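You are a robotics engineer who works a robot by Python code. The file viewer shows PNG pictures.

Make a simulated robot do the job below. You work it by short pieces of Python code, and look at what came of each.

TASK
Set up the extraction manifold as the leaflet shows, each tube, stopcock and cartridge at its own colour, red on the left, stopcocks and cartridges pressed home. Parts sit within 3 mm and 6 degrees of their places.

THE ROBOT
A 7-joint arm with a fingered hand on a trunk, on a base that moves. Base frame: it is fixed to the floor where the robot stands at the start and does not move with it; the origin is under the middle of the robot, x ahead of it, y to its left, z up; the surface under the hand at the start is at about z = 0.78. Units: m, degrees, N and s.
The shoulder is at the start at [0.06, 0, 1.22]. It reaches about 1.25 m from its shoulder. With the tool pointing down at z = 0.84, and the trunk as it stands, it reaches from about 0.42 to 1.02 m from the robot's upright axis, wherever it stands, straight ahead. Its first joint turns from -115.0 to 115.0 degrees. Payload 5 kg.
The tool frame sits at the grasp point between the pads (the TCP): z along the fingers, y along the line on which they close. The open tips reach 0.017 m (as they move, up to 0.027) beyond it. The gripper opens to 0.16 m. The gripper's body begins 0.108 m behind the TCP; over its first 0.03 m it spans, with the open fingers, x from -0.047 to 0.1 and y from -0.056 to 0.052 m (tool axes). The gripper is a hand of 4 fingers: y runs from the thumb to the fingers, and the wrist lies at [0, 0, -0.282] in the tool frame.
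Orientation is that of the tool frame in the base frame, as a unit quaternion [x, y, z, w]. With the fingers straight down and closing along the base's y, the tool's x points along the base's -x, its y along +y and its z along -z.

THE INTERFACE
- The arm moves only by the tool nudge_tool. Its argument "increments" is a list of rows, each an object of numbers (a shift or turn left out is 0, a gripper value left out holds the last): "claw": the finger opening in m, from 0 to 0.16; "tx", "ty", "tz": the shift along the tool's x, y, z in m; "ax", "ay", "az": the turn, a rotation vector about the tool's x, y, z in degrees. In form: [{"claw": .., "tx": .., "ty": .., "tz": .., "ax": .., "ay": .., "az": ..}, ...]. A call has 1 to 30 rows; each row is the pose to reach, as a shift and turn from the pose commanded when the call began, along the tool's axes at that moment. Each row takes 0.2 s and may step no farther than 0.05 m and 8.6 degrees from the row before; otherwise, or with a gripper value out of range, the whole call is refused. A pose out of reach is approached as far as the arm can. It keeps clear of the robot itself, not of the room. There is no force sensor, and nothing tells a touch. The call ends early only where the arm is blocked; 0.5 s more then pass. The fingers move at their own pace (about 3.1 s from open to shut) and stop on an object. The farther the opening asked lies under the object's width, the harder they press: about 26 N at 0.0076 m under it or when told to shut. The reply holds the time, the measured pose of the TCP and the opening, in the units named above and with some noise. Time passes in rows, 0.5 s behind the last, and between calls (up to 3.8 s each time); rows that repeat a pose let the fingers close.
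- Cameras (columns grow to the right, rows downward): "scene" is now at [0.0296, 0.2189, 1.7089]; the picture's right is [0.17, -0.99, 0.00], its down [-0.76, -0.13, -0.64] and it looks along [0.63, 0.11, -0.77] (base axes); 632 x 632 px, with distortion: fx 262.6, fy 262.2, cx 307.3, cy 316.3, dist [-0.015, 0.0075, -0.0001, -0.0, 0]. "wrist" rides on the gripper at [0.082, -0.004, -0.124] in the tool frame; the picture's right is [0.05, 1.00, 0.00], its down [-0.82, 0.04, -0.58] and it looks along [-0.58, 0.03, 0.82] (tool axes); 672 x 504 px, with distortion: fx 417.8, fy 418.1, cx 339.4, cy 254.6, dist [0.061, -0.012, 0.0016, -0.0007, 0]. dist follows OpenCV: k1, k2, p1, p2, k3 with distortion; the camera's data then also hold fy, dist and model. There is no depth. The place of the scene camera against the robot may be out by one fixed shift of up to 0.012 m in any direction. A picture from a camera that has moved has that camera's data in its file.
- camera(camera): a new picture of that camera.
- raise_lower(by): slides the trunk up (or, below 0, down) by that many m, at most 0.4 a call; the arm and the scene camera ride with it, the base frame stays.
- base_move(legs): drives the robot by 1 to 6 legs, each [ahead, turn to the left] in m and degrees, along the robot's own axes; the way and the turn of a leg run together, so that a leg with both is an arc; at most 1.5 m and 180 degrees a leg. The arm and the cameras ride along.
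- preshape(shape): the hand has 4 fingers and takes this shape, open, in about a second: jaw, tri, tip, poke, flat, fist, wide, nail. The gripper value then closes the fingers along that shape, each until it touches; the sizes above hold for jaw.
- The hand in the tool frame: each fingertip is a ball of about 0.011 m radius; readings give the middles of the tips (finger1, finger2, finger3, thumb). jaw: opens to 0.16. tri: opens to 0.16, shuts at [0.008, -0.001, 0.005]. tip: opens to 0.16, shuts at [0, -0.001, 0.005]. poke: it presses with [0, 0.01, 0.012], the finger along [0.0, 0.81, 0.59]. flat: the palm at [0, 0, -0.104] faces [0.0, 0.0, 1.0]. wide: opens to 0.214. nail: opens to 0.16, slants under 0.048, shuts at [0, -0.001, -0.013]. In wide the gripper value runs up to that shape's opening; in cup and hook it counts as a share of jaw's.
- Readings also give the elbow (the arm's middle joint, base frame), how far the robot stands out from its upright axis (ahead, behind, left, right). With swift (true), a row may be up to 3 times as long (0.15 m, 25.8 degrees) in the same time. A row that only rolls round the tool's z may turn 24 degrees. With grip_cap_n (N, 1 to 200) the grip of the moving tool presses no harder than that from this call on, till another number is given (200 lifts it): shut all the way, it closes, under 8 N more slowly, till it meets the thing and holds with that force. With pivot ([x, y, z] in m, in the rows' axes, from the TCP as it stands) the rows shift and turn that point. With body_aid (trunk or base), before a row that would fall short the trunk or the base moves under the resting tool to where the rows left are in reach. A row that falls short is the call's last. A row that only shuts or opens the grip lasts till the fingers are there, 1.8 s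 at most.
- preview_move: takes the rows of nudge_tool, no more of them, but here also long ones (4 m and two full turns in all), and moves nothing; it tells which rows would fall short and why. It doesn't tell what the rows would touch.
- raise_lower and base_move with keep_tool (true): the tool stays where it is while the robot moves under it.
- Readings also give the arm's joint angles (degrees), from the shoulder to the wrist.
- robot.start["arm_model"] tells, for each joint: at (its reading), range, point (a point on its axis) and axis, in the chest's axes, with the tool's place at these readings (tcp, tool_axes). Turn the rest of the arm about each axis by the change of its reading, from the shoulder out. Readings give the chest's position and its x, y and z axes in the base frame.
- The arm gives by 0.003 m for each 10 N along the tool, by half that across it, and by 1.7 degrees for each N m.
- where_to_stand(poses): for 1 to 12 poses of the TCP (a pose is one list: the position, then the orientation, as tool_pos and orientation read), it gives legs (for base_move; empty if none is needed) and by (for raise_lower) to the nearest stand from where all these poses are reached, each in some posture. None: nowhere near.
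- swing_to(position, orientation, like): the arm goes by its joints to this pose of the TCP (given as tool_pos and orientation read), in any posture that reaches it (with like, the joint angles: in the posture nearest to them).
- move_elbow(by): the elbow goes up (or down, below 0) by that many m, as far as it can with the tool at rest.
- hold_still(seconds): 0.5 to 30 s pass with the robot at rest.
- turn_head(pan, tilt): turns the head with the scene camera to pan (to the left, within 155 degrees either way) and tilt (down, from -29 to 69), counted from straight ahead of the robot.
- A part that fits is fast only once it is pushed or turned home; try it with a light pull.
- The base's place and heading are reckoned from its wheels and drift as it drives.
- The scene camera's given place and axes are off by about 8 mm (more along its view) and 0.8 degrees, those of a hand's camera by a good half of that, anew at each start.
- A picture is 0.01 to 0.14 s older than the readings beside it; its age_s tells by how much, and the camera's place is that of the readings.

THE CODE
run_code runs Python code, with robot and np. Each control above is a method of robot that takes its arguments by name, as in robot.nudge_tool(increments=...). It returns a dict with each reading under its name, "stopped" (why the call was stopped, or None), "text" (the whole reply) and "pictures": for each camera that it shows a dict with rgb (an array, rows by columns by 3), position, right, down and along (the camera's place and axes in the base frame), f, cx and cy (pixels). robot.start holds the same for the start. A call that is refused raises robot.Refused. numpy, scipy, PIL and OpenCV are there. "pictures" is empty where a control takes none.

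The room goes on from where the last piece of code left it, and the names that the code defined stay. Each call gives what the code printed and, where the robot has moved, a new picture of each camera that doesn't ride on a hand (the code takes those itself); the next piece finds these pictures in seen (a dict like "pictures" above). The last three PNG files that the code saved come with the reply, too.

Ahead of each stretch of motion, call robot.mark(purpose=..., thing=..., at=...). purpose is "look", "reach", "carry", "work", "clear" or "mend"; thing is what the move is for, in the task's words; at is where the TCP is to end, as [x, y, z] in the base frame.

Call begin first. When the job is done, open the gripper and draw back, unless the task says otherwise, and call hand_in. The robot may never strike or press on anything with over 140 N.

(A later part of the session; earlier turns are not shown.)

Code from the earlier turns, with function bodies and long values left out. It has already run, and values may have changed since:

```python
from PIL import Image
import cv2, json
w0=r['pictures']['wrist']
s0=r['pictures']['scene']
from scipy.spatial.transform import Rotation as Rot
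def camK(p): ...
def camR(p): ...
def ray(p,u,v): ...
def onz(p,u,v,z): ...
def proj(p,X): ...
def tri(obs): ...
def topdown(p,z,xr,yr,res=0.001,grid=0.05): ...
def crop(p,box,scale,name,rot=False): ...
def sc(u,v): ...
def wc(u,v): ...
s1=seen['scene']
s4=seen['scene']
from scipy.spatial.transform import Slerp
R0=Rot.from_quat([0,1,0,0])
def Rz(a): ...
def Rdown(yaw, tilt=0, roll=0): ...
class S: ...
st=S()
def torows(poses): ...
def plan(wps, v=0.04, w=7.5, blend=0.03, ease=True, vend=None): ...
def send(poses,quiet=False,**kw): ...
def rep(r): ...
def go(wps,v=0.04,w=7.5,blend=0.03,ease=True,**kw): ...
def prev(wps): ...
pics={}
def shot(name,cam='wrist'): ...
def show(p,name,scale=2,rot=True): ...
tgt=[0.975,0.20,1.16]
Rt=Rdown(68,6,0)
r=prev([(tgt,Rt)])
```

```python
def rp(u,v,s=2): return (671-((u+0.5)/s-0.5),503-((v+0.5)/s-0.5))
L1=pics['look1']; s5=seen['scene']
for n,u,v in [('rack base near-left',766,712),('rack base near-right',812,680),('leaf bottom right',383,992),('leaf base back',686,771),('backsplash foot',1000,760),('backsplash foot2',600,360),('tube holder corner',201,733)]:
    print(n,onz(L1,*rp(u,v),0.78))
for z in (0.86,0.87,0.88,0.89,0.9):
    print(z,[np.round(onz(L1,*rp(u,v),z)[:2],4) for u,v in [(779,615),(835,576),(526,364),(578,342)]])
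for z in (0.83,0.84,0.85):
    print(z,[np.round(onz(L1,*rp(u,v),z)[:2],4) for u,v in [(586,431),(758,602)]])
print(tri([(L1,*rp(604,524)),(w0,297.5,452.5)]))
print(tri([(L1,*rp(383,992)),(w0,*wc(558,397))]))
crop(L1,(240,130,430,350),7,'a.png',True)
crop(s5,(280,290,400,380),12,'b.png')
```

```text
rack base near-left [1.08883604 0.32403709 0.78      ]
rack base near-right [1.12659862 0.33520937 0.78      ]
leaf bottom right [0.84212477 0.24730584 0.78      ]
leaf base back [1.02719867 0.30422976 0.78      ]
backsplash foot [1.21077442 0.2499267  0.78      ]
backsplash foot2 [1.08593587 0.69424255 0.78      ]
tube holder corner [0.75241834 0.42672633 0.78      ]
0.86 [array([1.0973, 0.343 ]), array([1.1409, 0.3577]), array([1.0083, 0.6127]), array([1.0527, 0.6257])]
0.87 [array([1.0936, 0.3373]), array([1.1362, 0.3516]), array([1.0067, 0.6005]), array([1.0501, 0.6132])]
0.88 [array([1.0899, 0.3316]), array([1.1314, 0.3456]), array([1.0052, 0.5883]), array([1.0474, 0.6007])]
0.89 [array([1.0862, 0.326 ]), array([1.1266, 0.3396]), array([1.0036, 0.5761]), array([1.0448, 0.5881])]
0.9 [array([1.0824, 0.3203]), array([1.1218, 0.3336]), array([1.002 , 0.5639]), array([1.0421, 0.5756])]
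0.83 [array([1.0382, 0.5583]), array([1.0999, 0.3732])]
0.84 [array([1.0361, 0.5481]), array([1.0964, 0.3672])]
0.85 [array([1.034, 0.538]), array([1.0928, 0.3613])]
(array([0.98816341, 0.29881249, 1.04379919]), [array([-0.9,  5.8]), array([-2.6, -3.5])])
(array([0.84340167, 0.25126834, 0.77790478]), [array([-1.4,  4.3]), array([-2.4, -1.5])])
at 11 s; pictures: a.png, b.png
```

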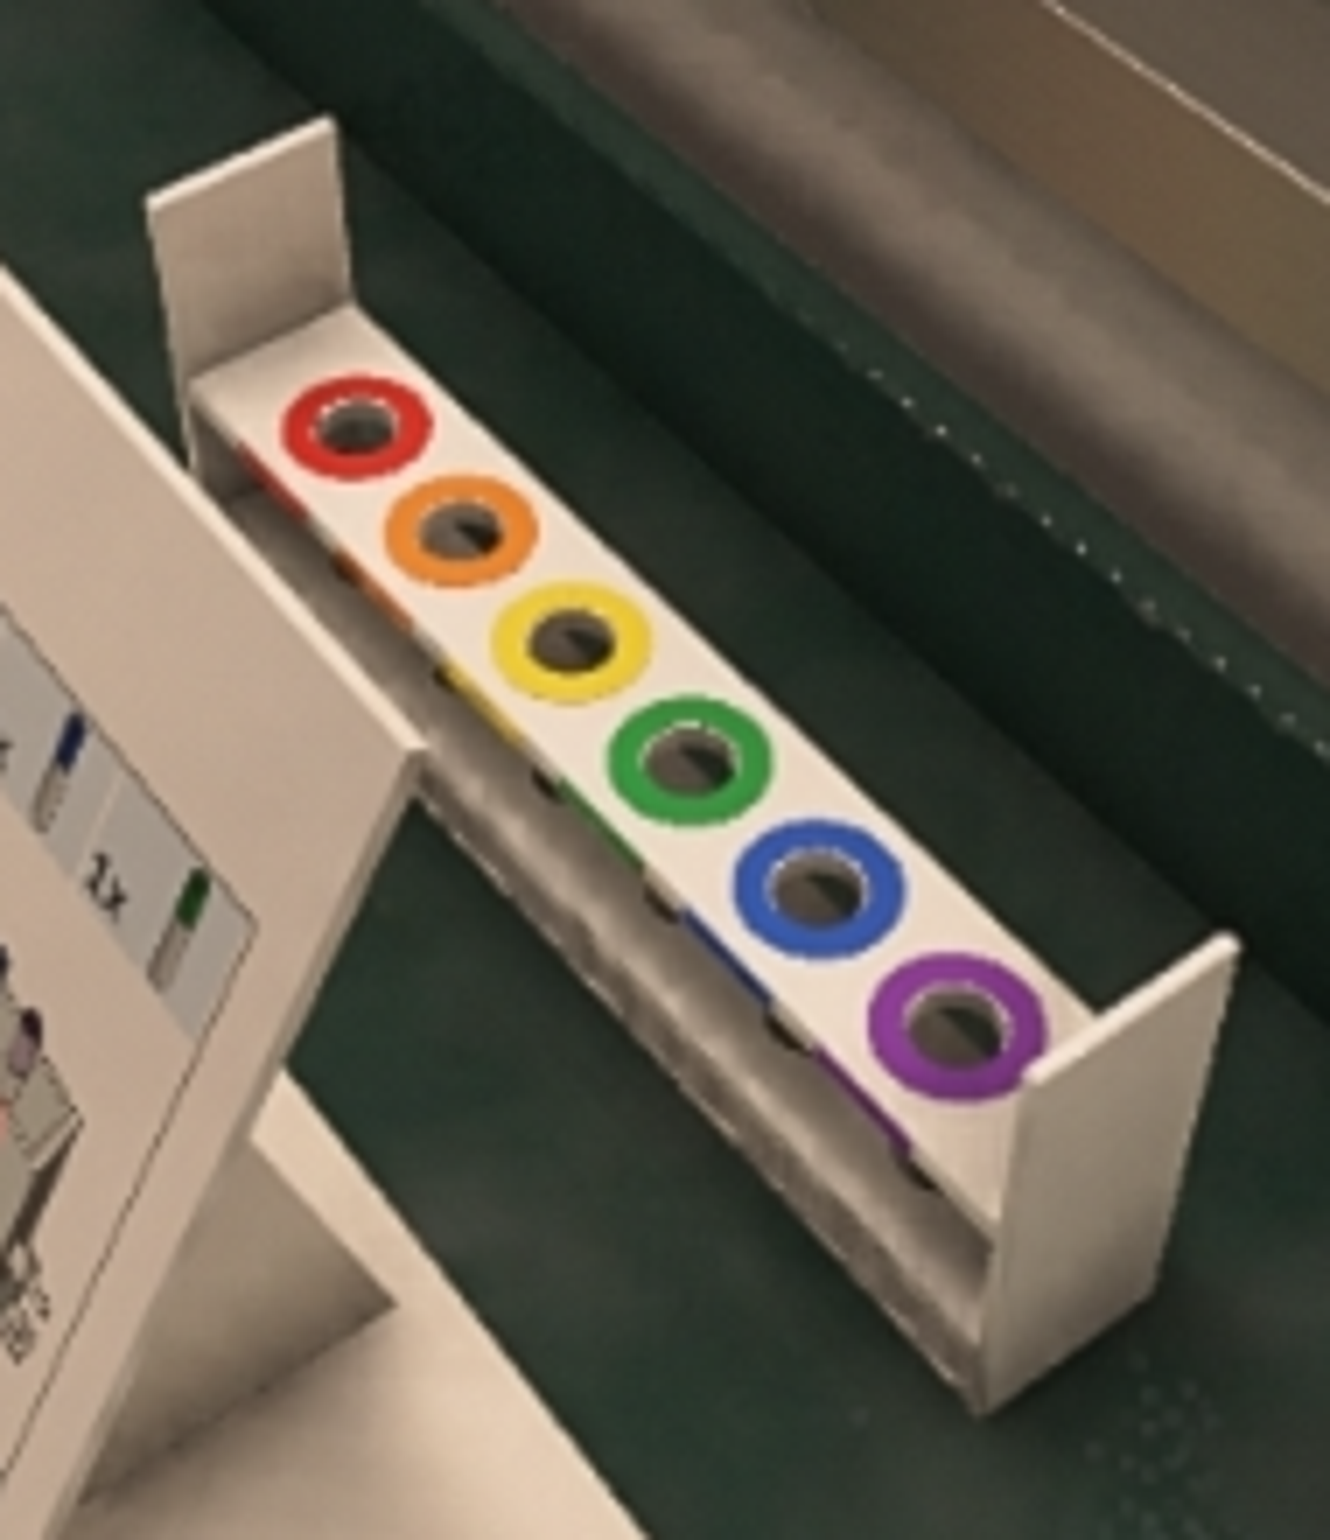

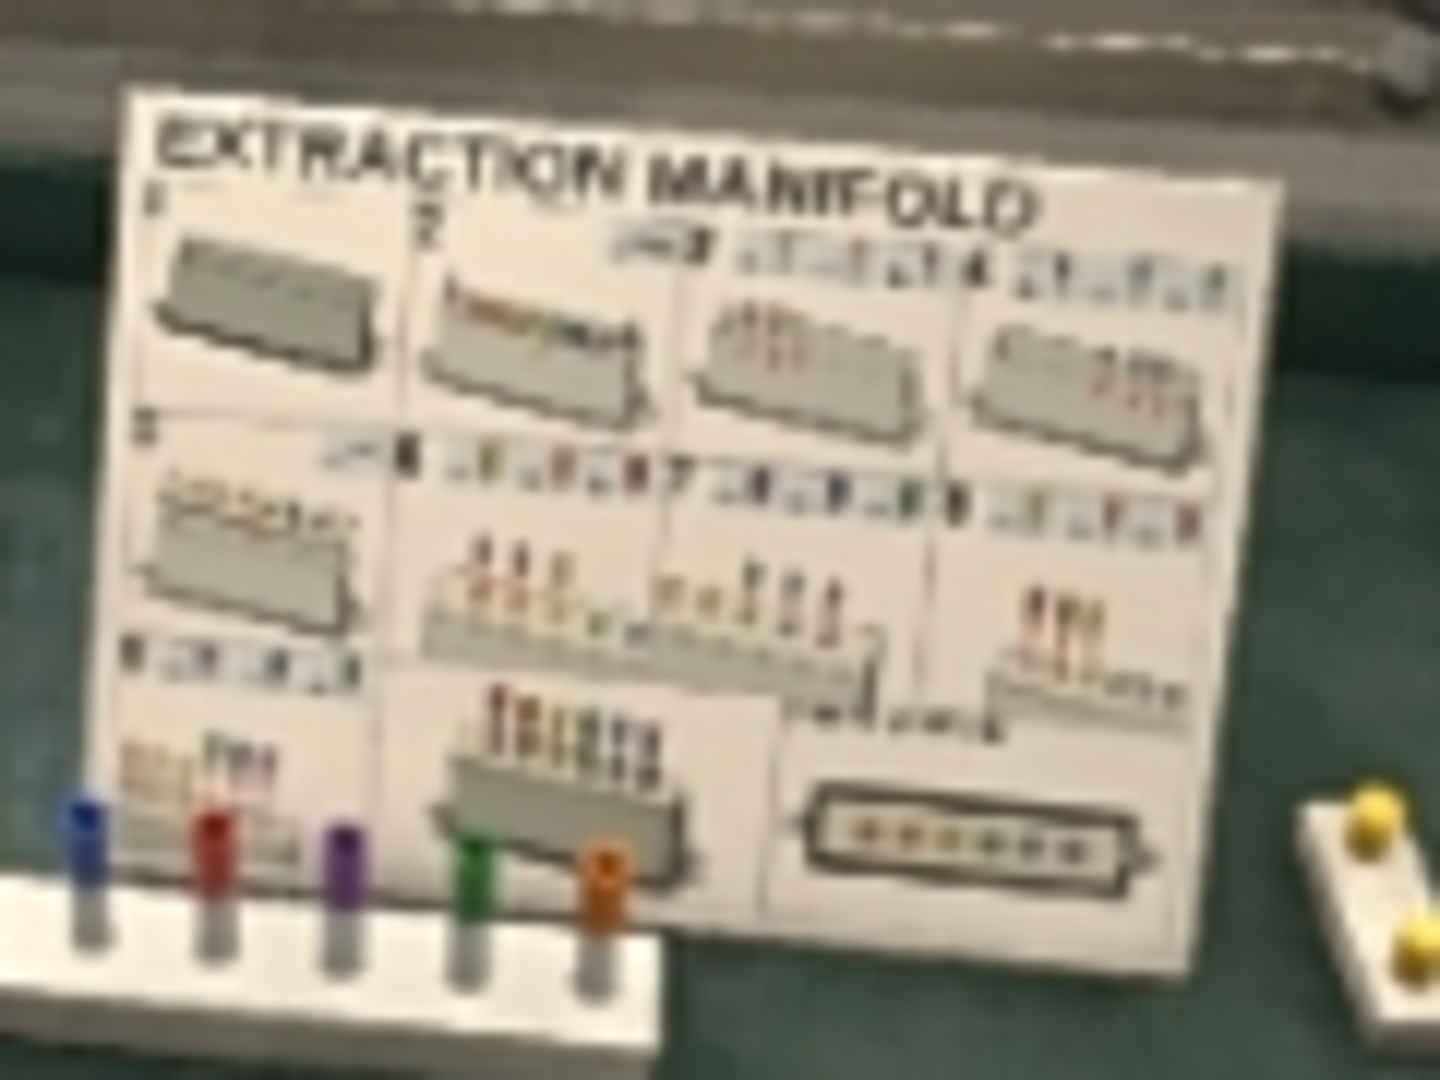

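```python
def cp(box,s,u,v,rot=True):
    if rot: return (box[2]-(u+0.5)/s-0.5, box[3]-(v+0.5)/s-0.5)
    return (box[0]+(u+0.5)/s-0.5, box[1]+(v+0.5)/s-0.5)
B=(0,20,220,300)
for n,u,v in [('base bl',268,1078),('base fl',513,1543),('tank bl',375,1122),('tank fl',540,1435)]:
    print(n,onz(w0,*cp(B,6,u,v),0.786))
for z in (0.88,0.89,0.9,0.91):
    print(z,onz(w0,*cp(B,6,655,875),z),onz(w0,*cp(B,6,920,1255),z))
crop(s4,(390,355,510,435),13,'a.png')
crop(w0,(0,30,200,200),8,'b.png',True)
crop(w0,(380,280,580,430),8,'c.png',True)
```

```text
base bl [0.74600561 0.13888324 0.786     ]
base fl [0.66778551 0.11188872 0.786     ]
tank bl [0.73887631 0.12023198 0.786     ]
tank fl [0.68549082 0.10293919 0.786     ]
0.88 [0.75179573 0.10546378 0.88      ] [0.69419988 0.08312295 0.88      ]
0.89 [0.74747259 0.11088876 0.89      ] [0.69131772 0.08910686 0.89      ]
0.9 [0.74314945 0.11631373 0.9       ] [0.68843556 0.09509078 0.9       ]
0.91 [0.73882632 0.12173871 0.91      ] [0.68555341 0.10107469 0.91      ]
at 11 s; pictures: a.png, b.png, c.png
```

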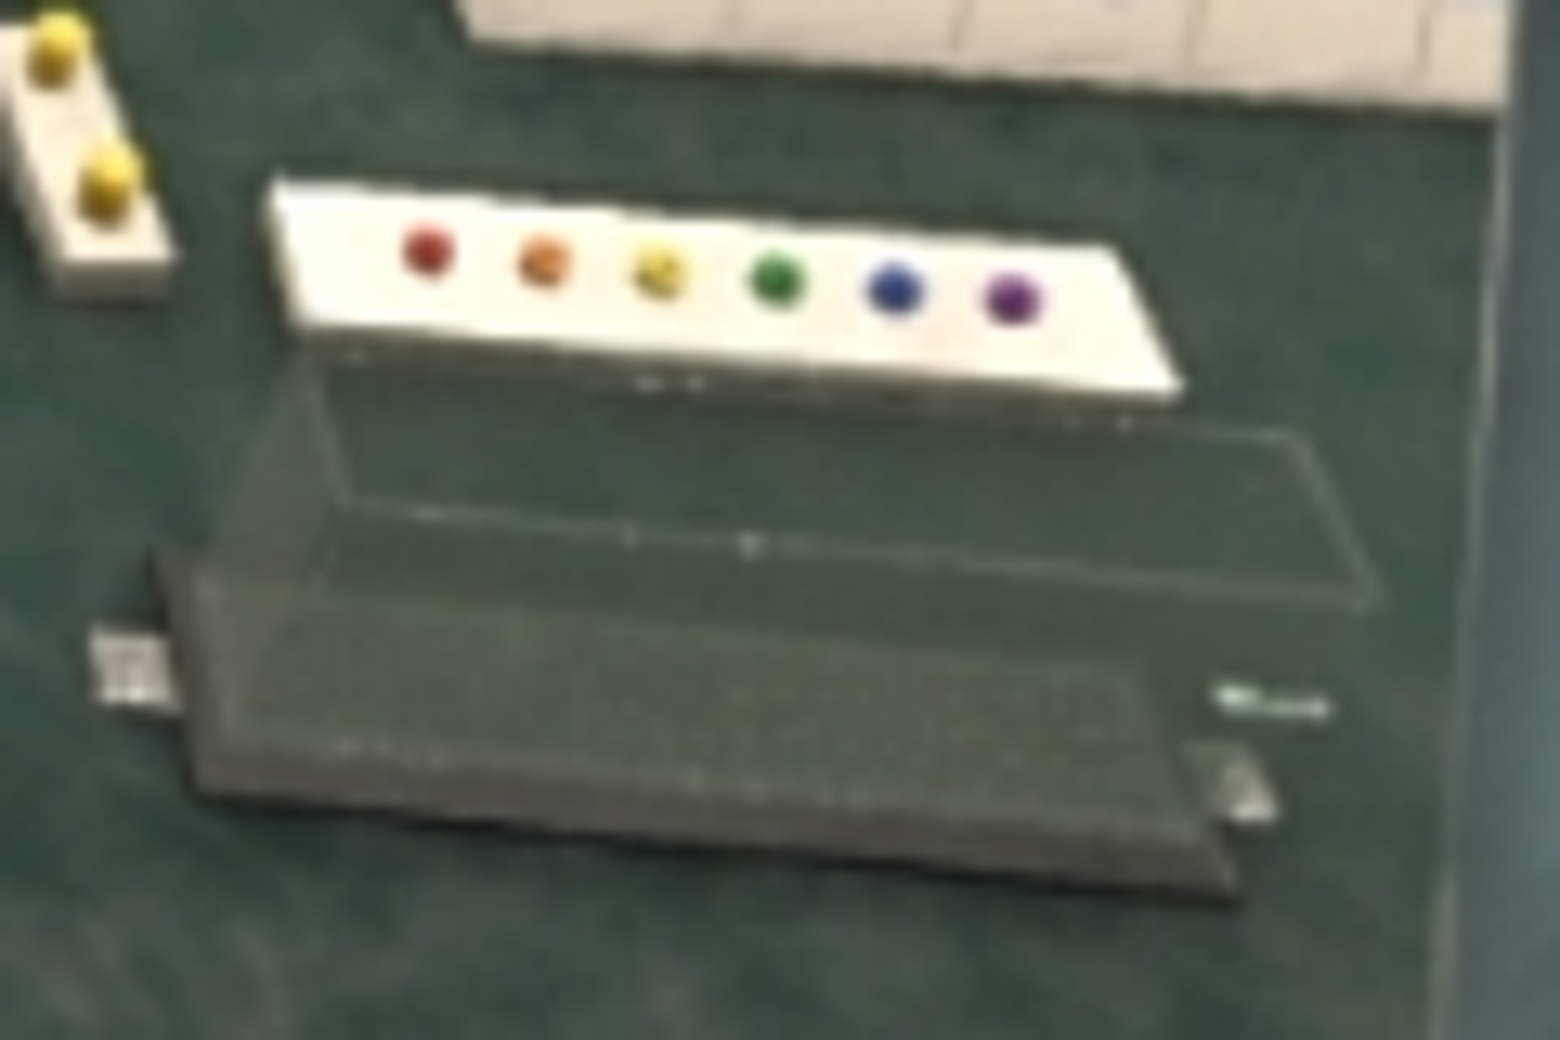

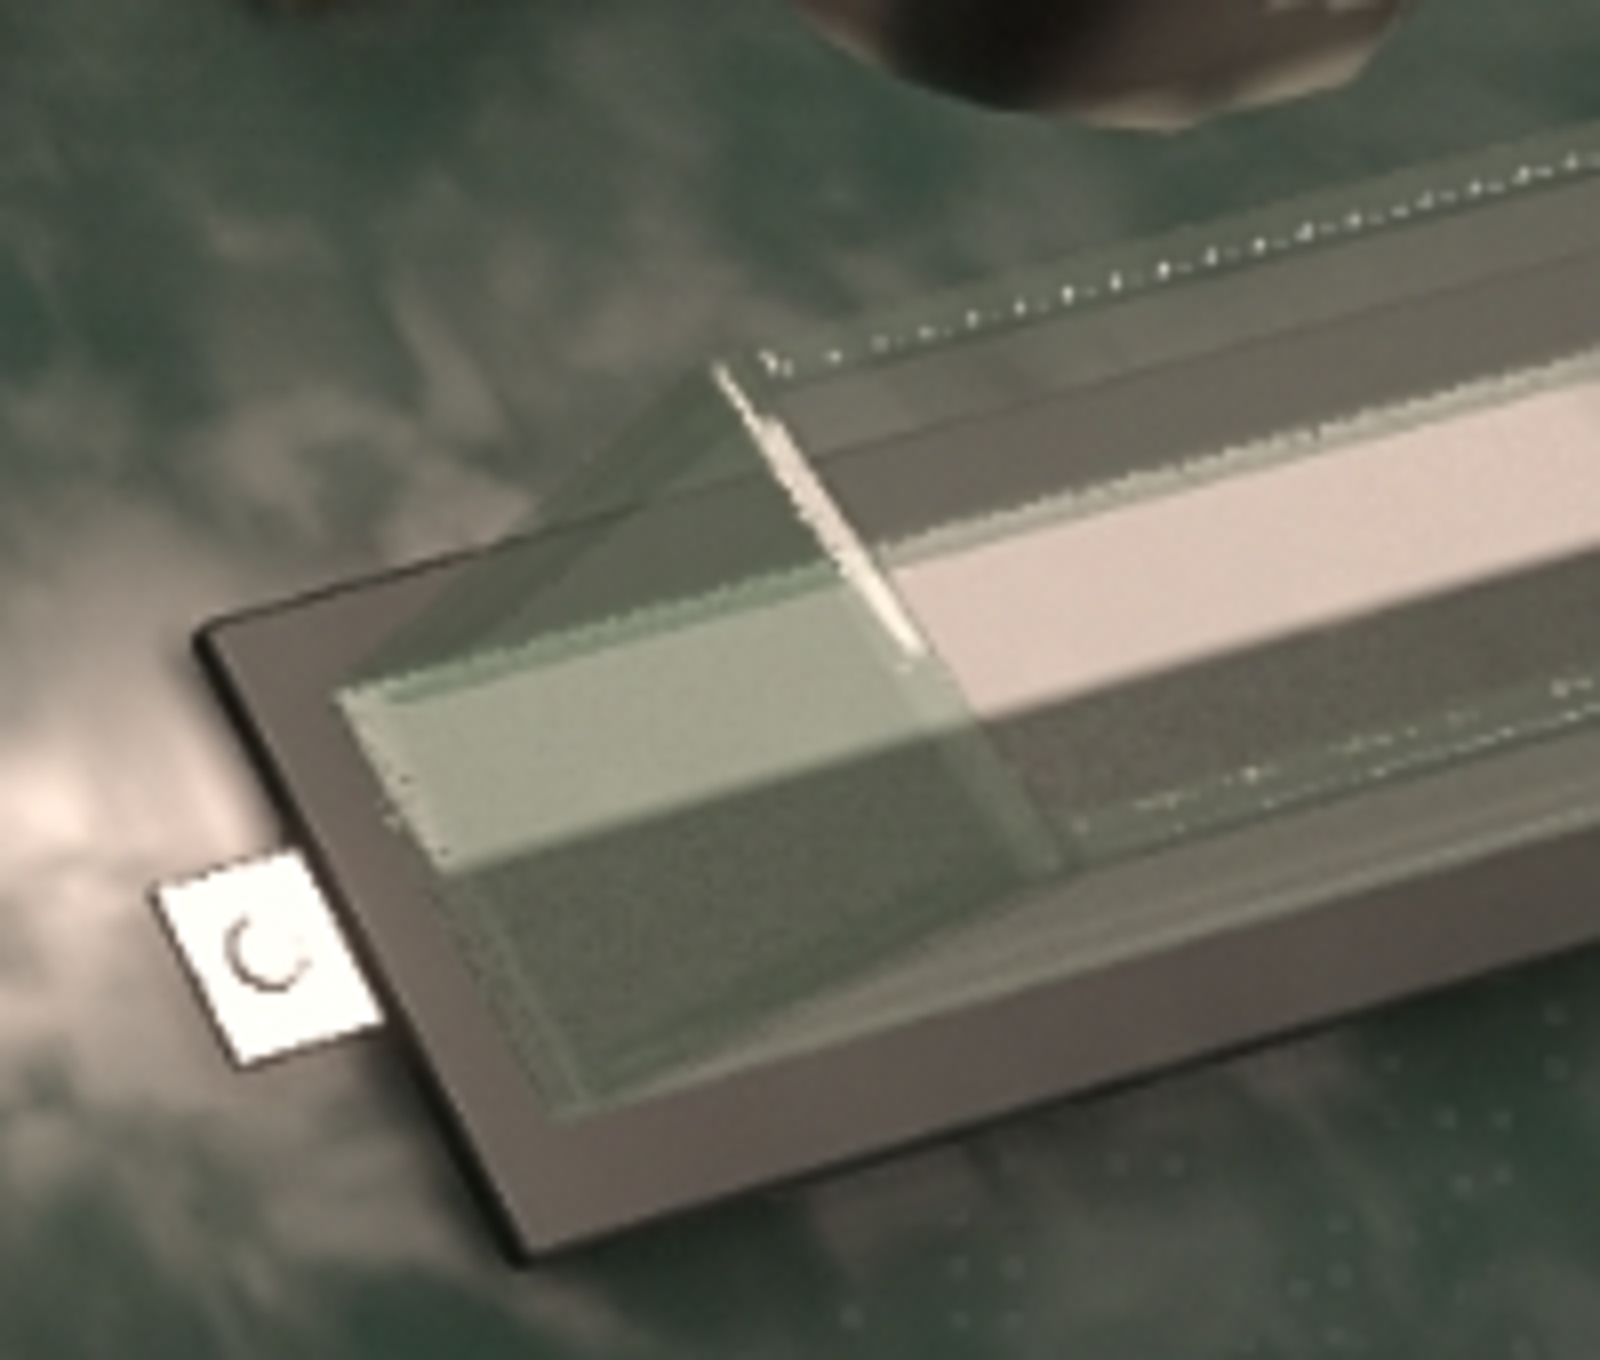

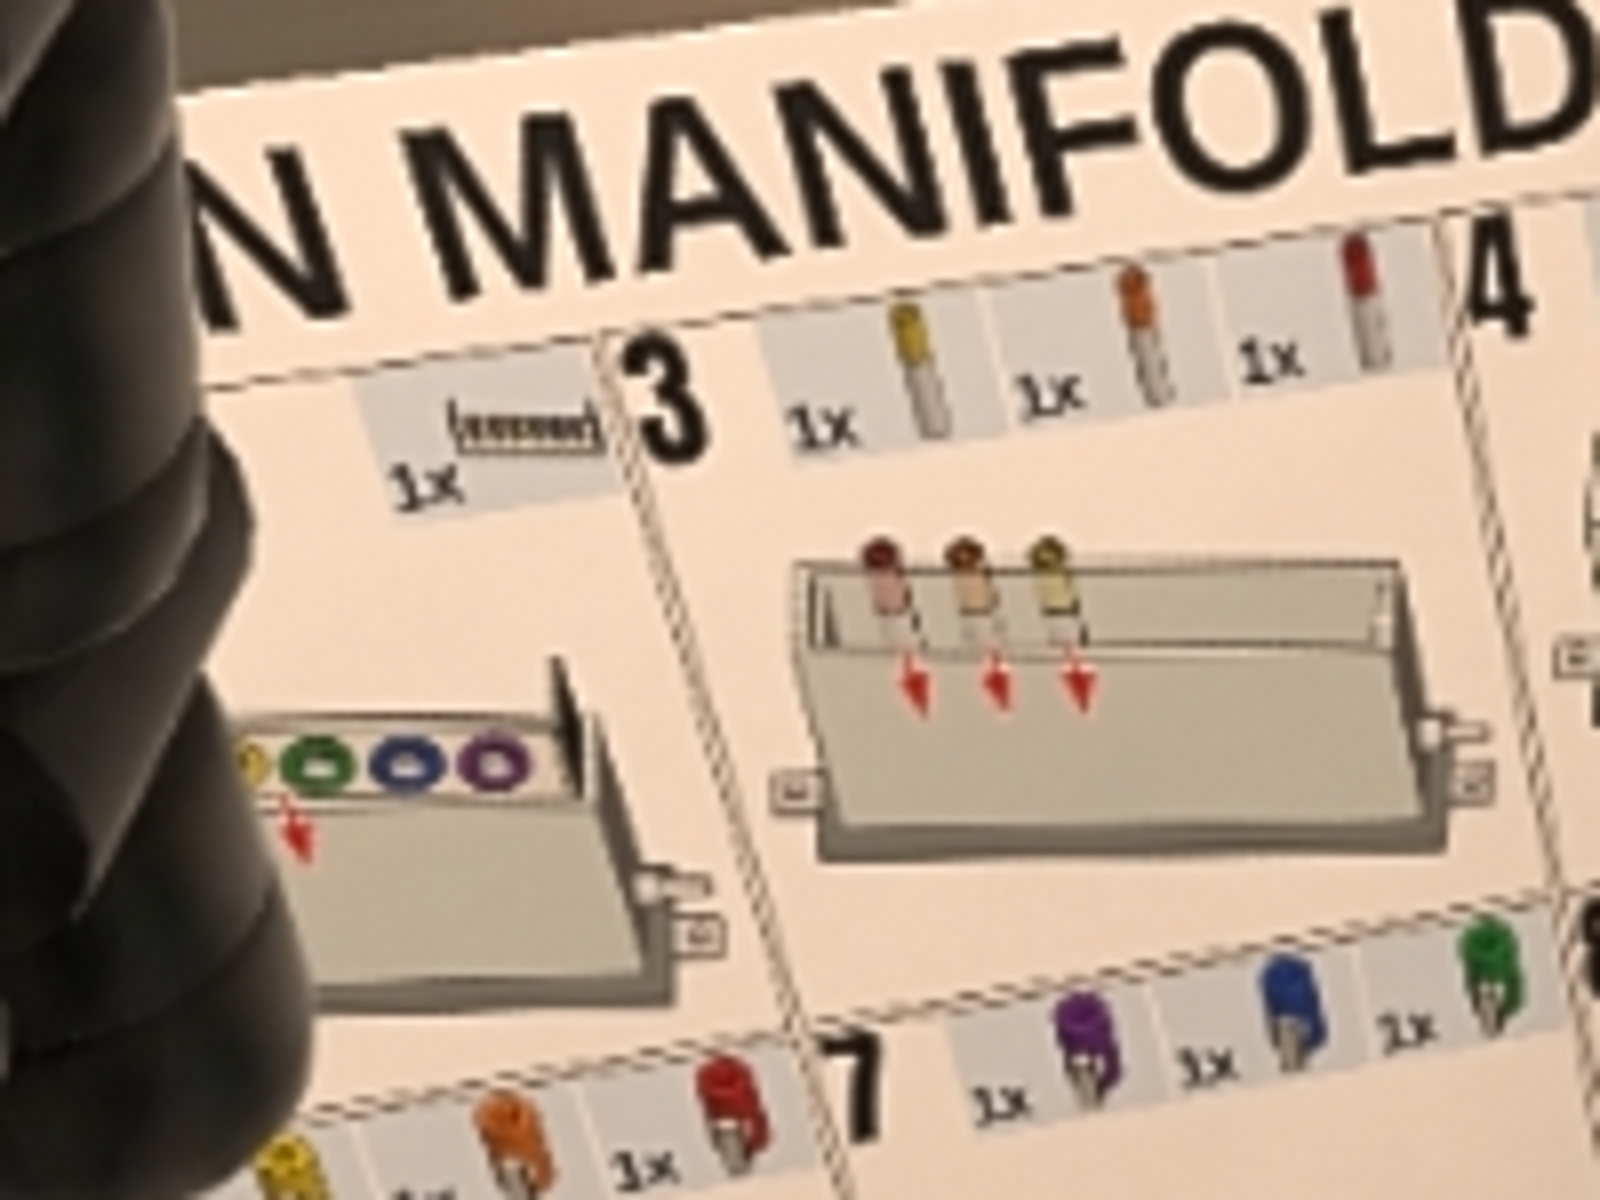

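```python
ang=np.radians(18.3); nv=np.array([np.cos(ang),np.sin(ang),0]); sv=np.array([-np.sin(ang),np.cos(ang),0])
def ns(p): return np.round([p@nv,p@sv,p[2]],4)
print('feet',[ns(onz(s5,u,v,0.03)) for u,v in [(307,491),(308,445),(145,467),(165,428)]], ns(onz(s1,170,580,0.03)),ns(onz(s1,306,292,0.03)))
print('edge',[ns(onz(s5,u,v,0.78)) for u,v in [(60,410),(300,439),(470,459),(630,475)]])
print('chest corner',[onz(s5,343,523,z) for z in (0.9,1.0,1.1)], tri([(s0,309,442),(s1,177,574),(s5,343,523)]))
print('base rim',[onz(s5,u,v,0.3) for u,v in [(288,630),(325,574)]],[onz(s0,u,v,0.3) for u,v in [(299,499),(281,570)]])
B=(390,355,510,435)
for n,u,v,z in [('base fl',200,790,0.786),('base fr',1240,890,0.786),('rim fl',345,505,0.907),('rim fr',1385,605,0.907),('rim br',1300,435,0.907),('lid red',428,248,0.815),('lid purple',1012,297,0.815),('lid bl',275,180,0.81),('lid br',1113,247,0.81),('lid fr',1187,385,0.81),('lid fl',305,325,0.81)]:
    print(n,ns(onz(s4,*cp(B,13,u,v,False),z)))
B=(240,130,430,350)
for n,u,v,z in [('rb',985,1415,0.78),('rb2',1158,1285,0.78),('t1',1030,1078,0.887),('t2',1238,940,0.887),('t3',148,200,0.887),('t4',332,118,0.887),('red',356,427,0.845),('pur',958,1028,0.845),('pl',190,388,0.845),('pr',352,303,0.845)]:
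    print(n,ns(onz(L1,*cp(B,7,u,v),z)))
print('leaf top',ns(np.array([0.988,0.2988,1.044])))
print(st.last['text'])
```

```text
feet [array([0.5936, 0.2828, 0.03  ]), array([0.8474, 0.3067, 0.03  ]), array([0.6015, 1.2603, 0.03  ]), array([0.8438, 1.2686, 0.03  ])] [0.6304 0.3068 0.03  ] [ 0.6368 -1.8306  0.03  ]
edge [array([0.5382, 1.258 , 0.78  ]), array([0.5386, 0.3011, 0.78  ]), array([ 0.5376, -0.2847,  0.78  ]), array([ 0.5494, -0.783 ,  0.78  ])]
chest corner [array([0.22267703, 0.235447  , 0.9       ]), array([0.19970618, 0.23678417, 1.        ]), array([0.17673533, 0.23812133, 1.1       ])] (array([0.16753505, 0.2389107 , 1.13847878]), [array([0. , 0.3]), array([-0.2, -0.5]), array([-0.2,  0.1])])
base rim [array([-0.00485094,  0.30331617,  0.3       ]), array([0.17869305, 0.23839015, 0.3       ])] [array([0.13108653, 0.2733217 , 0.3       ]), array([-0.10475863,  0.29928082,  0.3       ])]
base fl [ 0.6734 -0.0875  0.786 ]
base fr [ 0.6759 -0.3823  0.786 ]
rim fl [ 0.6924 -0.1012  0.907 ]
rim fr [ 0.6926 -0.3755  0.907 ]
rim br [ 0.7469 -0.3747  0.907 ]
lid red [ 0.8619 -0.1842  0.815 ]
lid purple [ 0.8635 -0.3698  0.815 ]
lid bl [ 0.8894 -0.141   0.81  ]
lid br [ 0.8927 -0.4135  0.81  ]
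lid fr [ 0.8381 -0.4171  0.81  ]
lid fl [ 0.8295 -0.14    0.81  ]
rb [ 1.1351 -0.0338  0.78  ]
rb2 [ 1.1789 -0.0337  0.78  ]
t1 [ 1.1344 -0.0302  0.887 ]
t2 [ 1.1791 -0.031   0.887 ]
t3 [1.1348 0.2344 0.887 ]
t4 [1.1793 0.2341 0.887 ]
red [1.1536 0.1921 0.845 ]
pur [1.1536 0.0027 0.845 ]
pl [1.1322 0.223  0.845 ]
pr [1.1745 0.2247 0.845 ]
leaf top [ 1.0319 -0.0265  1.044 ]
t: 11.4
tool_pos: [0.9737, 0.1987, 1.1594]
orientation: [-0.558, 0.828, 0.031, 0.043]
width: 0.1601
shape: jaw
fingertips: [[0.0296, 0.0901, 0.0059], [-0.0002, 0.0896, 0.0054], [-0.0293, 0.0899, 0.0064], [-0.0001, -0.092, 0.004]]
joint angles: [-4.3, 62.0, 23.3, 32.8, -15.5, 83.8, -141.7]
elbow: [0.5181, 0.051, 1.4189]
joints allow a turn about the tool's z of: [330.0, -30.0]
trunk travel left (down, up): [-0.575, 0.415]
robot x, y, heading: [-0.0041, 0.0005, 0.1]
stands out: [1.08, 0.31, 0.368, 0.35]
chest position: [0.0012, 0.0003, 1.2194]
chest axes: [[1.0, 0.0, -0.0001], [0.0, 1.0, 0.0], [0.0001, 0.0, 1.0]]
head pan, tilt: [25.1, 40.1]
at 11 s; pictures: none, as the robot has not moved
```

```python
crop(s5,(260,250,340,310),14,'a.png')
crop(L1,(300,380,460,504),8,'b.png',True)
for z in (0.82,0.84,0.85,0.86,0.88,0.9,0.92,0.95):
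    print(z,'mullion corner',ns(onz(L1,*rp(575,153),z)),ns(onz(s5,289,283,z)),'| splash top',ns(onz(L1,*rp(1000,645),z)),'| glass',ns(onz(L1,*rp(900,265),z)))
```

```text
0.82 mullion corner [1.402  0.5851 0.82  ] [1.4879 0.5033 0.82  ] | splash top [ 1.2647 -0.1003  0.82  ] | glass [1.5265 0.2191 0.82  ]
0.84 mullion corner [1.3812 0.5508 0.84  ] [1.4575 0.4971 0.84  ] | splash top [ 1.2499 -0.1044  0.84  ] | glass [1.5002 0.2009 0.84  ]
0.85 mullion corner [1.3708 0.5336 0.85  ] [1.4423 0.4941 0.85  ] | splash top [ 1.2425 -0.1064  0.85  ] | glass [1.487  0.1918 0.85  ]
0.86 mullion corner [1.3604 0.5164 0.86  ] [1.4271 0.491  0.86  ] | splash top [ 1.2352 -0.1085  0.86  ] | glass [1.4739 0.1827 0.86  ]
0.88 mullion corner [1.3396 0.4821 0.88  ] [1.3967 0.4848 0.88  ] | splash top [ 1.2204 -0.1126  0.88  ] | glass [1.4475 0.1645 0.88  ]
0.9 mullion corner [1.3187 0.4477 0.9   ] [1.3662 0.4786 0.9   ] | splash top [ 1.2056 -0.1167  0.9   ] | glass [1.4212 0.1463 0.9   ]
0.92 mullion corner [1.2979 0.4134 0.92  ] [1.3358 0.4725 0.92  ] | splash top [ 1.1909 -0.1207  0.92  ] | glass [1.3949 0.1281 0.92  ]
0.95 mullion corner [1.2667 0.3618 0.95  ] [1.2902 0.4632 0.95  ] | splash top [ 1.1687 -0.1269  0.95  ] | glass [1.3554 0.1008 0.95  ]
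at 11 s; pictures: a.png, b.png
```

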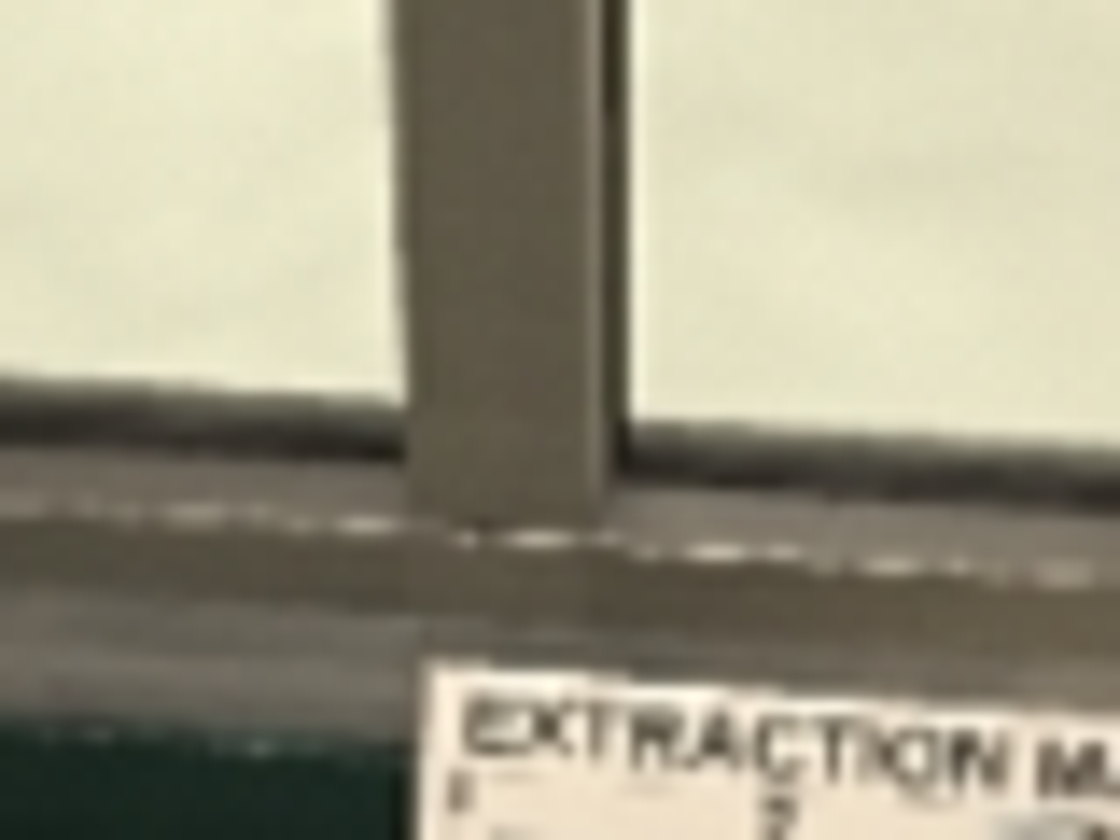

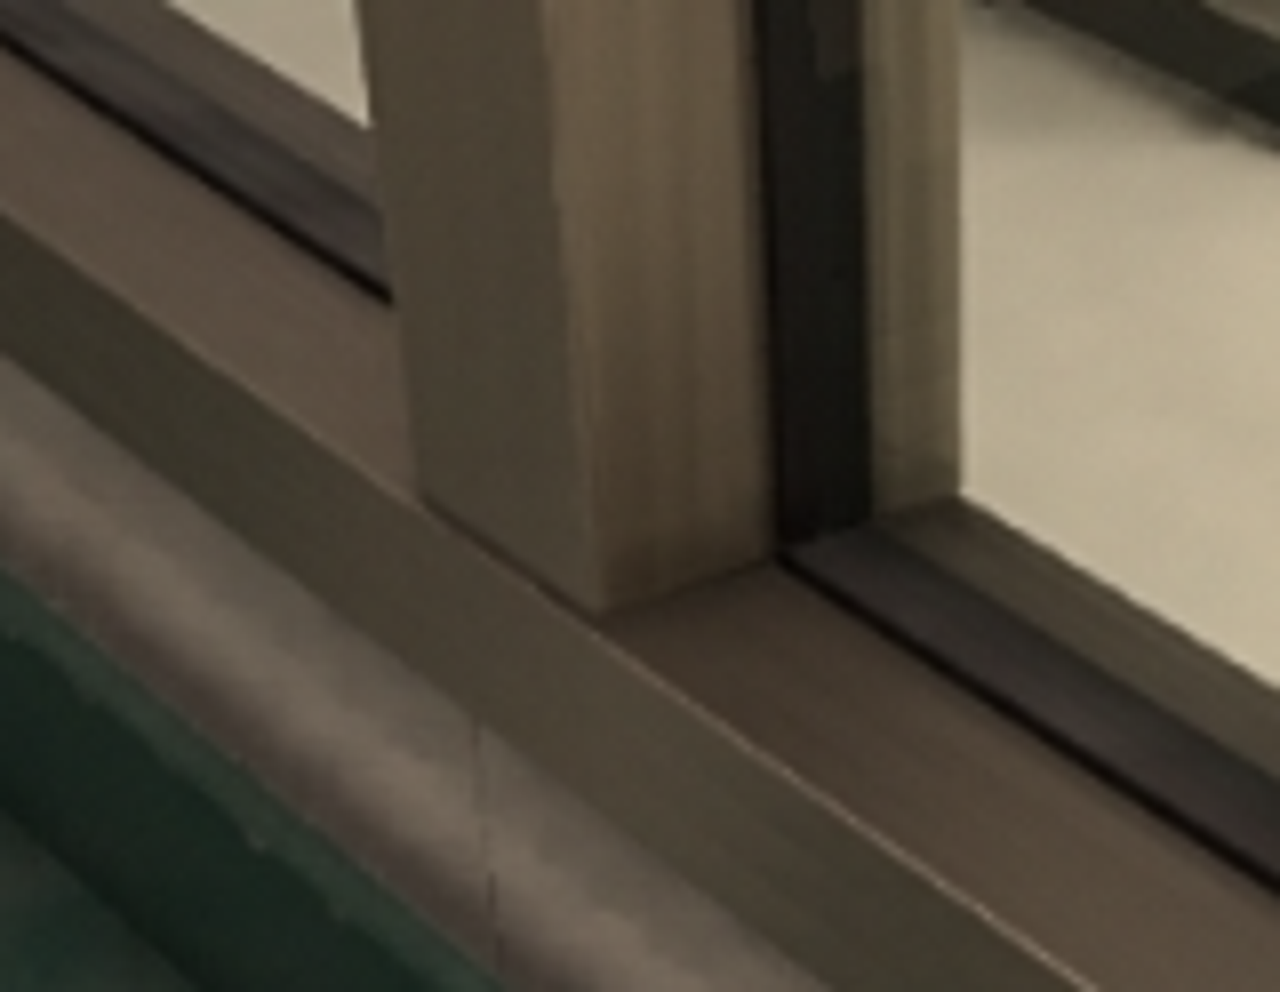

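```python
robot.mark(purpose='reach',thing='tube rack',at=[0.9737,0.1987,1.1594])
r=robot.base_move(legs=[[0.215,18.2]],keep_tool=True)
print(r['text']); st.last=r
st.p=np.array(r['tool_pos']); st.R=Rot.from_quat(r['orientation'])
p=shot('look2'); show(p,'a.png')
```

```text
t: 16.6
tool_pos: [0.974, 0.1887, 1.1604]
orientation: [-0.555, 0.83, 0.027, 0.044]
width: 0.1601
shape: jaw
fingertips: [[0.0296, 0.0901, 0.0059], [-0.0002, 0.0896, 0.0054], [-0.0293, 0.0899, 0.0064], [-0.0001, -0.092, 0.004]]
joint angles: [23.5, 31.0, 21.3, 90.4, -7.2, 57.0, -141.5]
elbow: [0.558, 0.0342, 1.626]
trunk travel left (down, up): [-0.575, 0.415]
robot x, y, heading: [0.2052, 0.0339, 17.5]
stands out: [0.868, 0.31, 0.368, 0.35]
chest position: [0.2075, 0.0334, 1.2201]
chest axes: [[0.9536, 0.3011, -0.0003], [-0.3011, 0.9536, 0.0], [0.0003, 0.0001, 1.0]]
head pan, tilt: [25.1, 40.1]
at 17 s; pictures: scene, a.png
```

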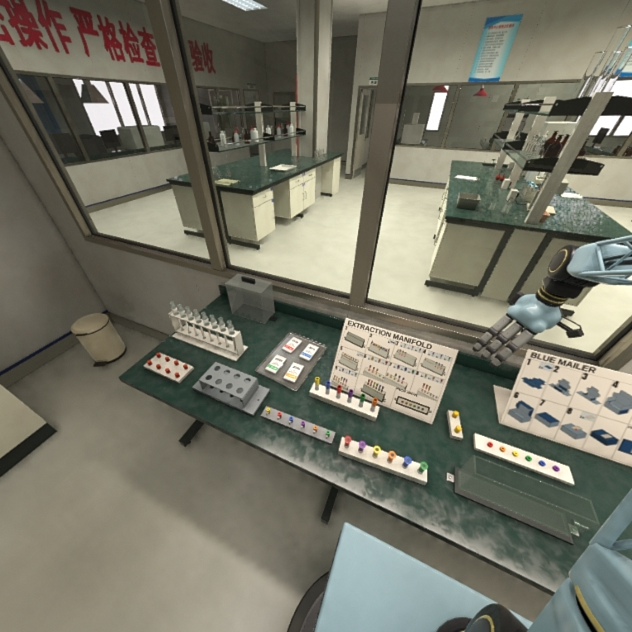

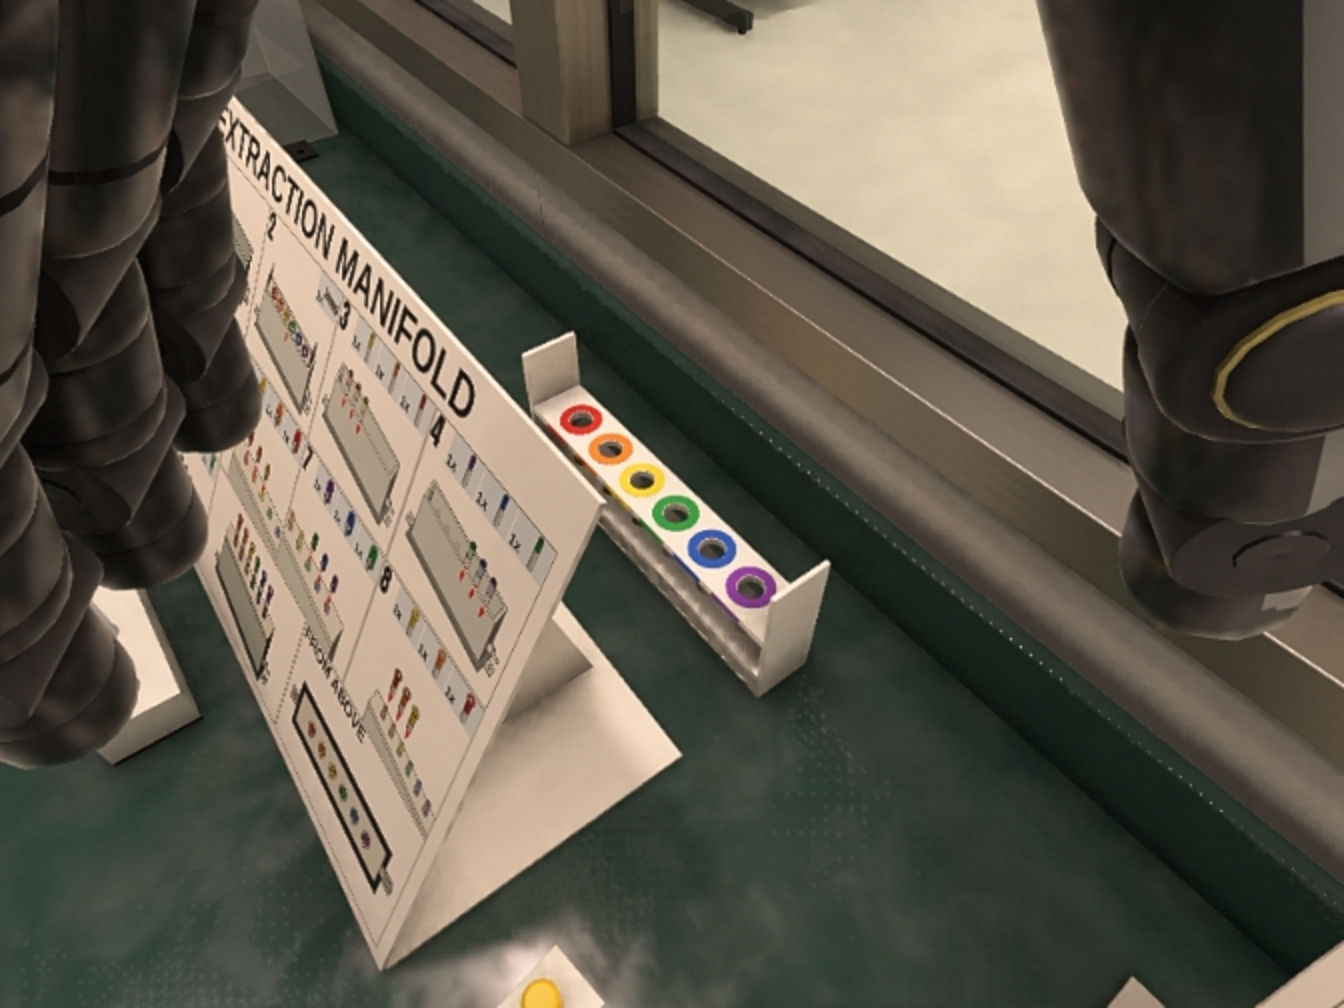

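```python
def W(n,s,z): return n*nv+s*sv+np.array([0,0,z])
for i in range(3):
    q=robot.camera(camera='wrist')['pictures']['wrist']; print(q['position'],q['along'],q['right'])
tgt=W(1.155,0.10,1.115); Rt=Rdown(18.3)
r=prev([(W(1.1,0.03,1.14),Rdown(35)),(tgt,Rt)])
if 'every row is in reach' in r['text']:
    robot.mark(purpose='reach',thing='tube rack',at=list(tgt))
    go([(tgt,Rt)])
    p=shot('r1'); show(p,'a.png')
```

```text
[0.9418 0.0994 1.2732] [ 0.2267  0.618  -0.7528] [-0.9424  0.3344 -0.0093]
[0.9418 0.0994 1.2732] [ 0.2267  0.618  -0.7528] [-0.9424  0.3344 -0.0093]
[0.9418 0.0994 1.2732] [ 0.2267  0.618  -0.7528] [-0.9424  0.3344 -0.0093]
every row is in reach
fingertips at the last pose, as now bent (base frame): [[1.007, 0.534, 1.108], [1.036, 0.543, 1.108], [1.064, 0.552, 1.108], [1.093, 0.37, 1.11]]
t 18.9 pos [1.0642, 0.4575, 1.1133] err mm [-1.  -0.1 -1.7] deg [ 0.19  0.26 -0.24] w 0.1601 j [-6.3, 56.6, 8.2, 46.9, -6.8, 77.0, -78.1]
at 19 s; pictures: scene, a.png
```

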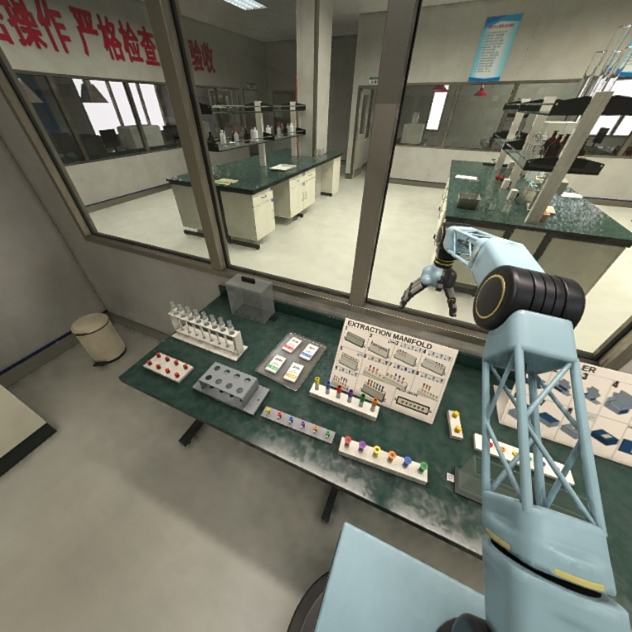

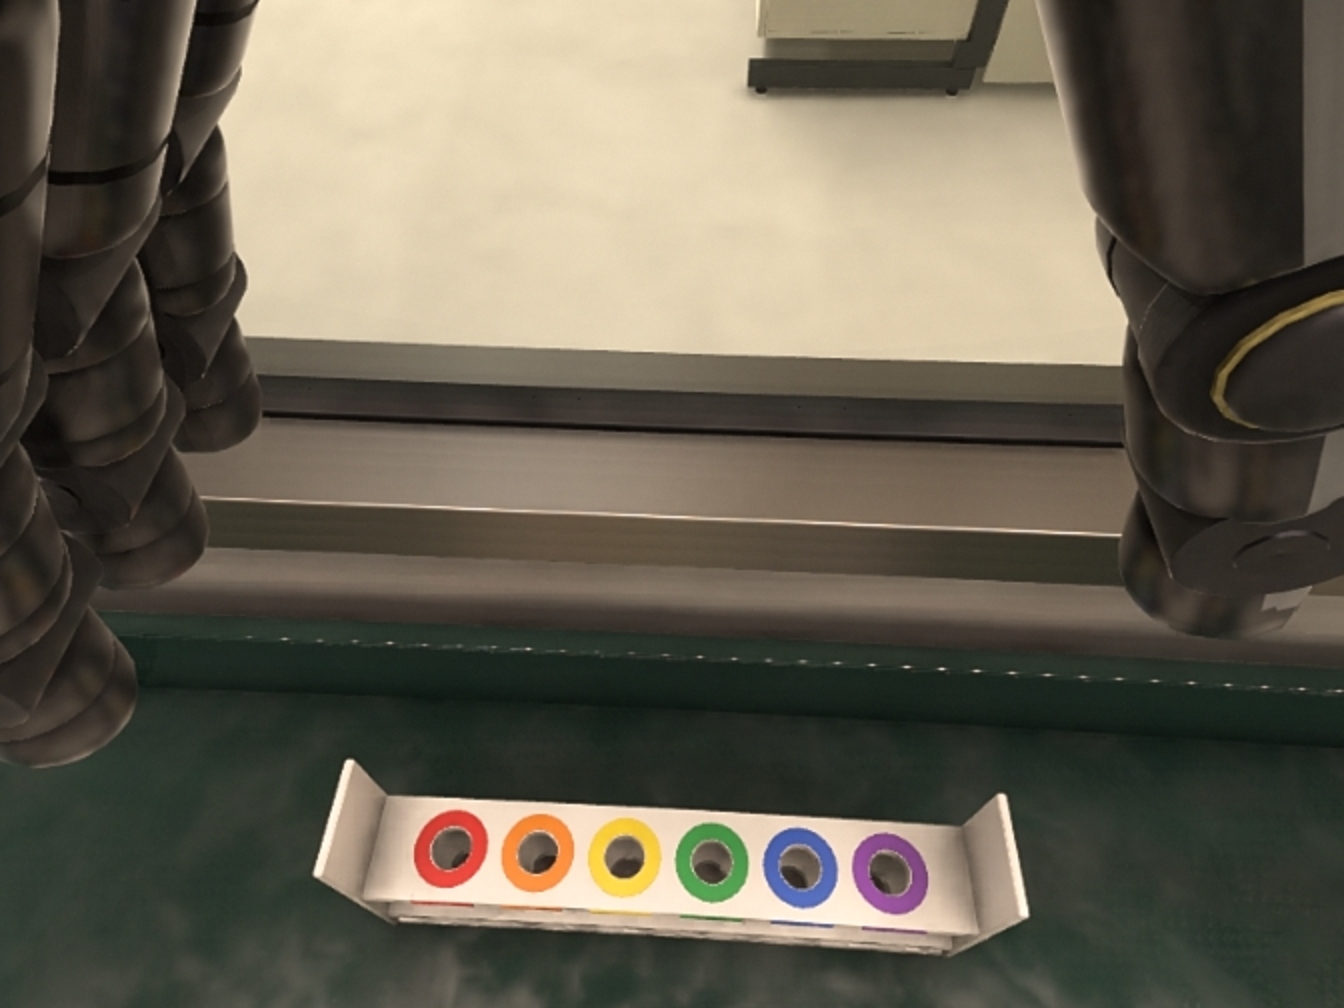

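```python
COL=['red','orange','yellow','green','blue','purple']
HUE=dict(red=2,orange=24,yellow=50,green=125,blue=222,purple=288)
def cmask(p,c,up=4,smin=0.42,vmin=0.2,box=None):
    im=p['rgb'] if box is None else p['rgb'][box[1]:box[3],box[0]:box[2]]
    im=cv2.resize(im,None,fx=up,fy=up,interpolation=cv2.INTER_CUBIC)
    h=cv2.cvtColor(im.astype(np.float32)/255,cv2.COLOR_RGB2HSV)
    tol=dict(red=11,orange=11,yellow=13,green=28,blue=25,purple=30)[c]
    d=np.abs((h[...,0]-HUE[c]+180)%360-180)
    return ((d<tol)&(h[...,1]>smin)&(h[...,2]>vmin)).astype(np.uint8)
def ring(p,c,uv,rad=30,smin=0.42,vmin=0.3):
    u,v=int(round(uv[0])),int(round(uv[1]))
    box=(max(u-rad,0),max(v-rad,0),min(u+rad,672),min(v+rad,504))
    m=cmask(p,c,4,smin,vmin,box)
    m=cv2.morphologyEx(m,cv2.MORPH_OPEN,np.ones((5,5),np.uint8))
    cs,_=cv2.findContours(m,cv2.RETR_EXTERNAL,cv2.CHAIN_APPROX_NONE)
    if not cs: return None
    k=max(cs,key=cv2.contourArea)[:,0,:].astype(float)
    return (k+0.5)/4-0.5+box[:2]
def undist(p,uv):
    K,D=camK(p); return cv2.undistortPoints(np.array(uv,float).reshape(-1,1,2),K,D)[:,0]
def onzN(p,uv,z):
    n=undist(p,uv); d=np.c_[n,np.ones(len(n))]@camR(p); o=np.array(p['position'])
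    return o+d*((z-o[2])/d[:,2])[:,None]
def fitc(P):
    A=np.c_[2*P[:,0],2*P[:,1],np.ones(len(P))]; s=np.linalg.lstsq(A,(P[:,:2]**2).sum(1),rcond=None)[0]
    r=np.sqrt(s[2]+s[0]**2+s[1]**2); return s[:2],r,np.std(np.linalg.norm(P[:,:2]-s[:2],axis=1))
def ringc(p,c,X,rad=30,**k):
    k_=ring(p,c,proj(p,X)[0],rad,**k)
    P=onzN(p,k_,X[2]); cc,r,sd=fitc(P)
    return proj(p,[cc[0],cc[1],X[2]])[0],r,sd
obsR={}
for i,c in enumerate(COL):
    X=W(1.1536,0.192-0.038*i,0.845)
    o=[]
    for nm in ['look2','r1']:
        uv,r_,sd=ringc(pics[nm],c,X); o.append((pics[nm],*uv)); obsR[(nm,c)]=uv
    Xt,res=tri(o); print(c,ns(Xt),res,round(r_,4),round(sd,5))
crop(pics['r1'],(430,25,530,135),11,'a.png',True)
crop(pics['r1'],(145,15,245,125),11,'b.png',True)
crop(pics['look2'],(240,140,430,360),7,'c.png',True)
```

```text
red [1.1591 0.1979 0.8369] [array([ 1.3, -0.2]), array([-1.3,  2. ])] 0.0159 8e-05
orange [1.1587 0.1588 0.8375] [array([ 1.2, -0.3]), array([-1.1,  1.9])] 0.016 0.00011
yellow [1.1583 0.1198 0.8381] [array([ 1.1, -0.3]), array([-0.9,  1.8])] 0.016 9e-05
green [1.1578 0.0809 0.839 ] [array([ 1.1, -0.3]), array([-0.8,  1.7])] 0.0153 0.0001
blue [1.1574 0.0421 0.8396] [array([ 1.1, -0.4]), array([-0.7,  1.7])] 0.0151 0.00012
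purple [1.1569 0.0034 0.8404] [array([ 1. , -0.4]), array([-0.6,  1.5])] 0.015 0.0002
at 19 s; pictures: a.png, b.png, c.png
```

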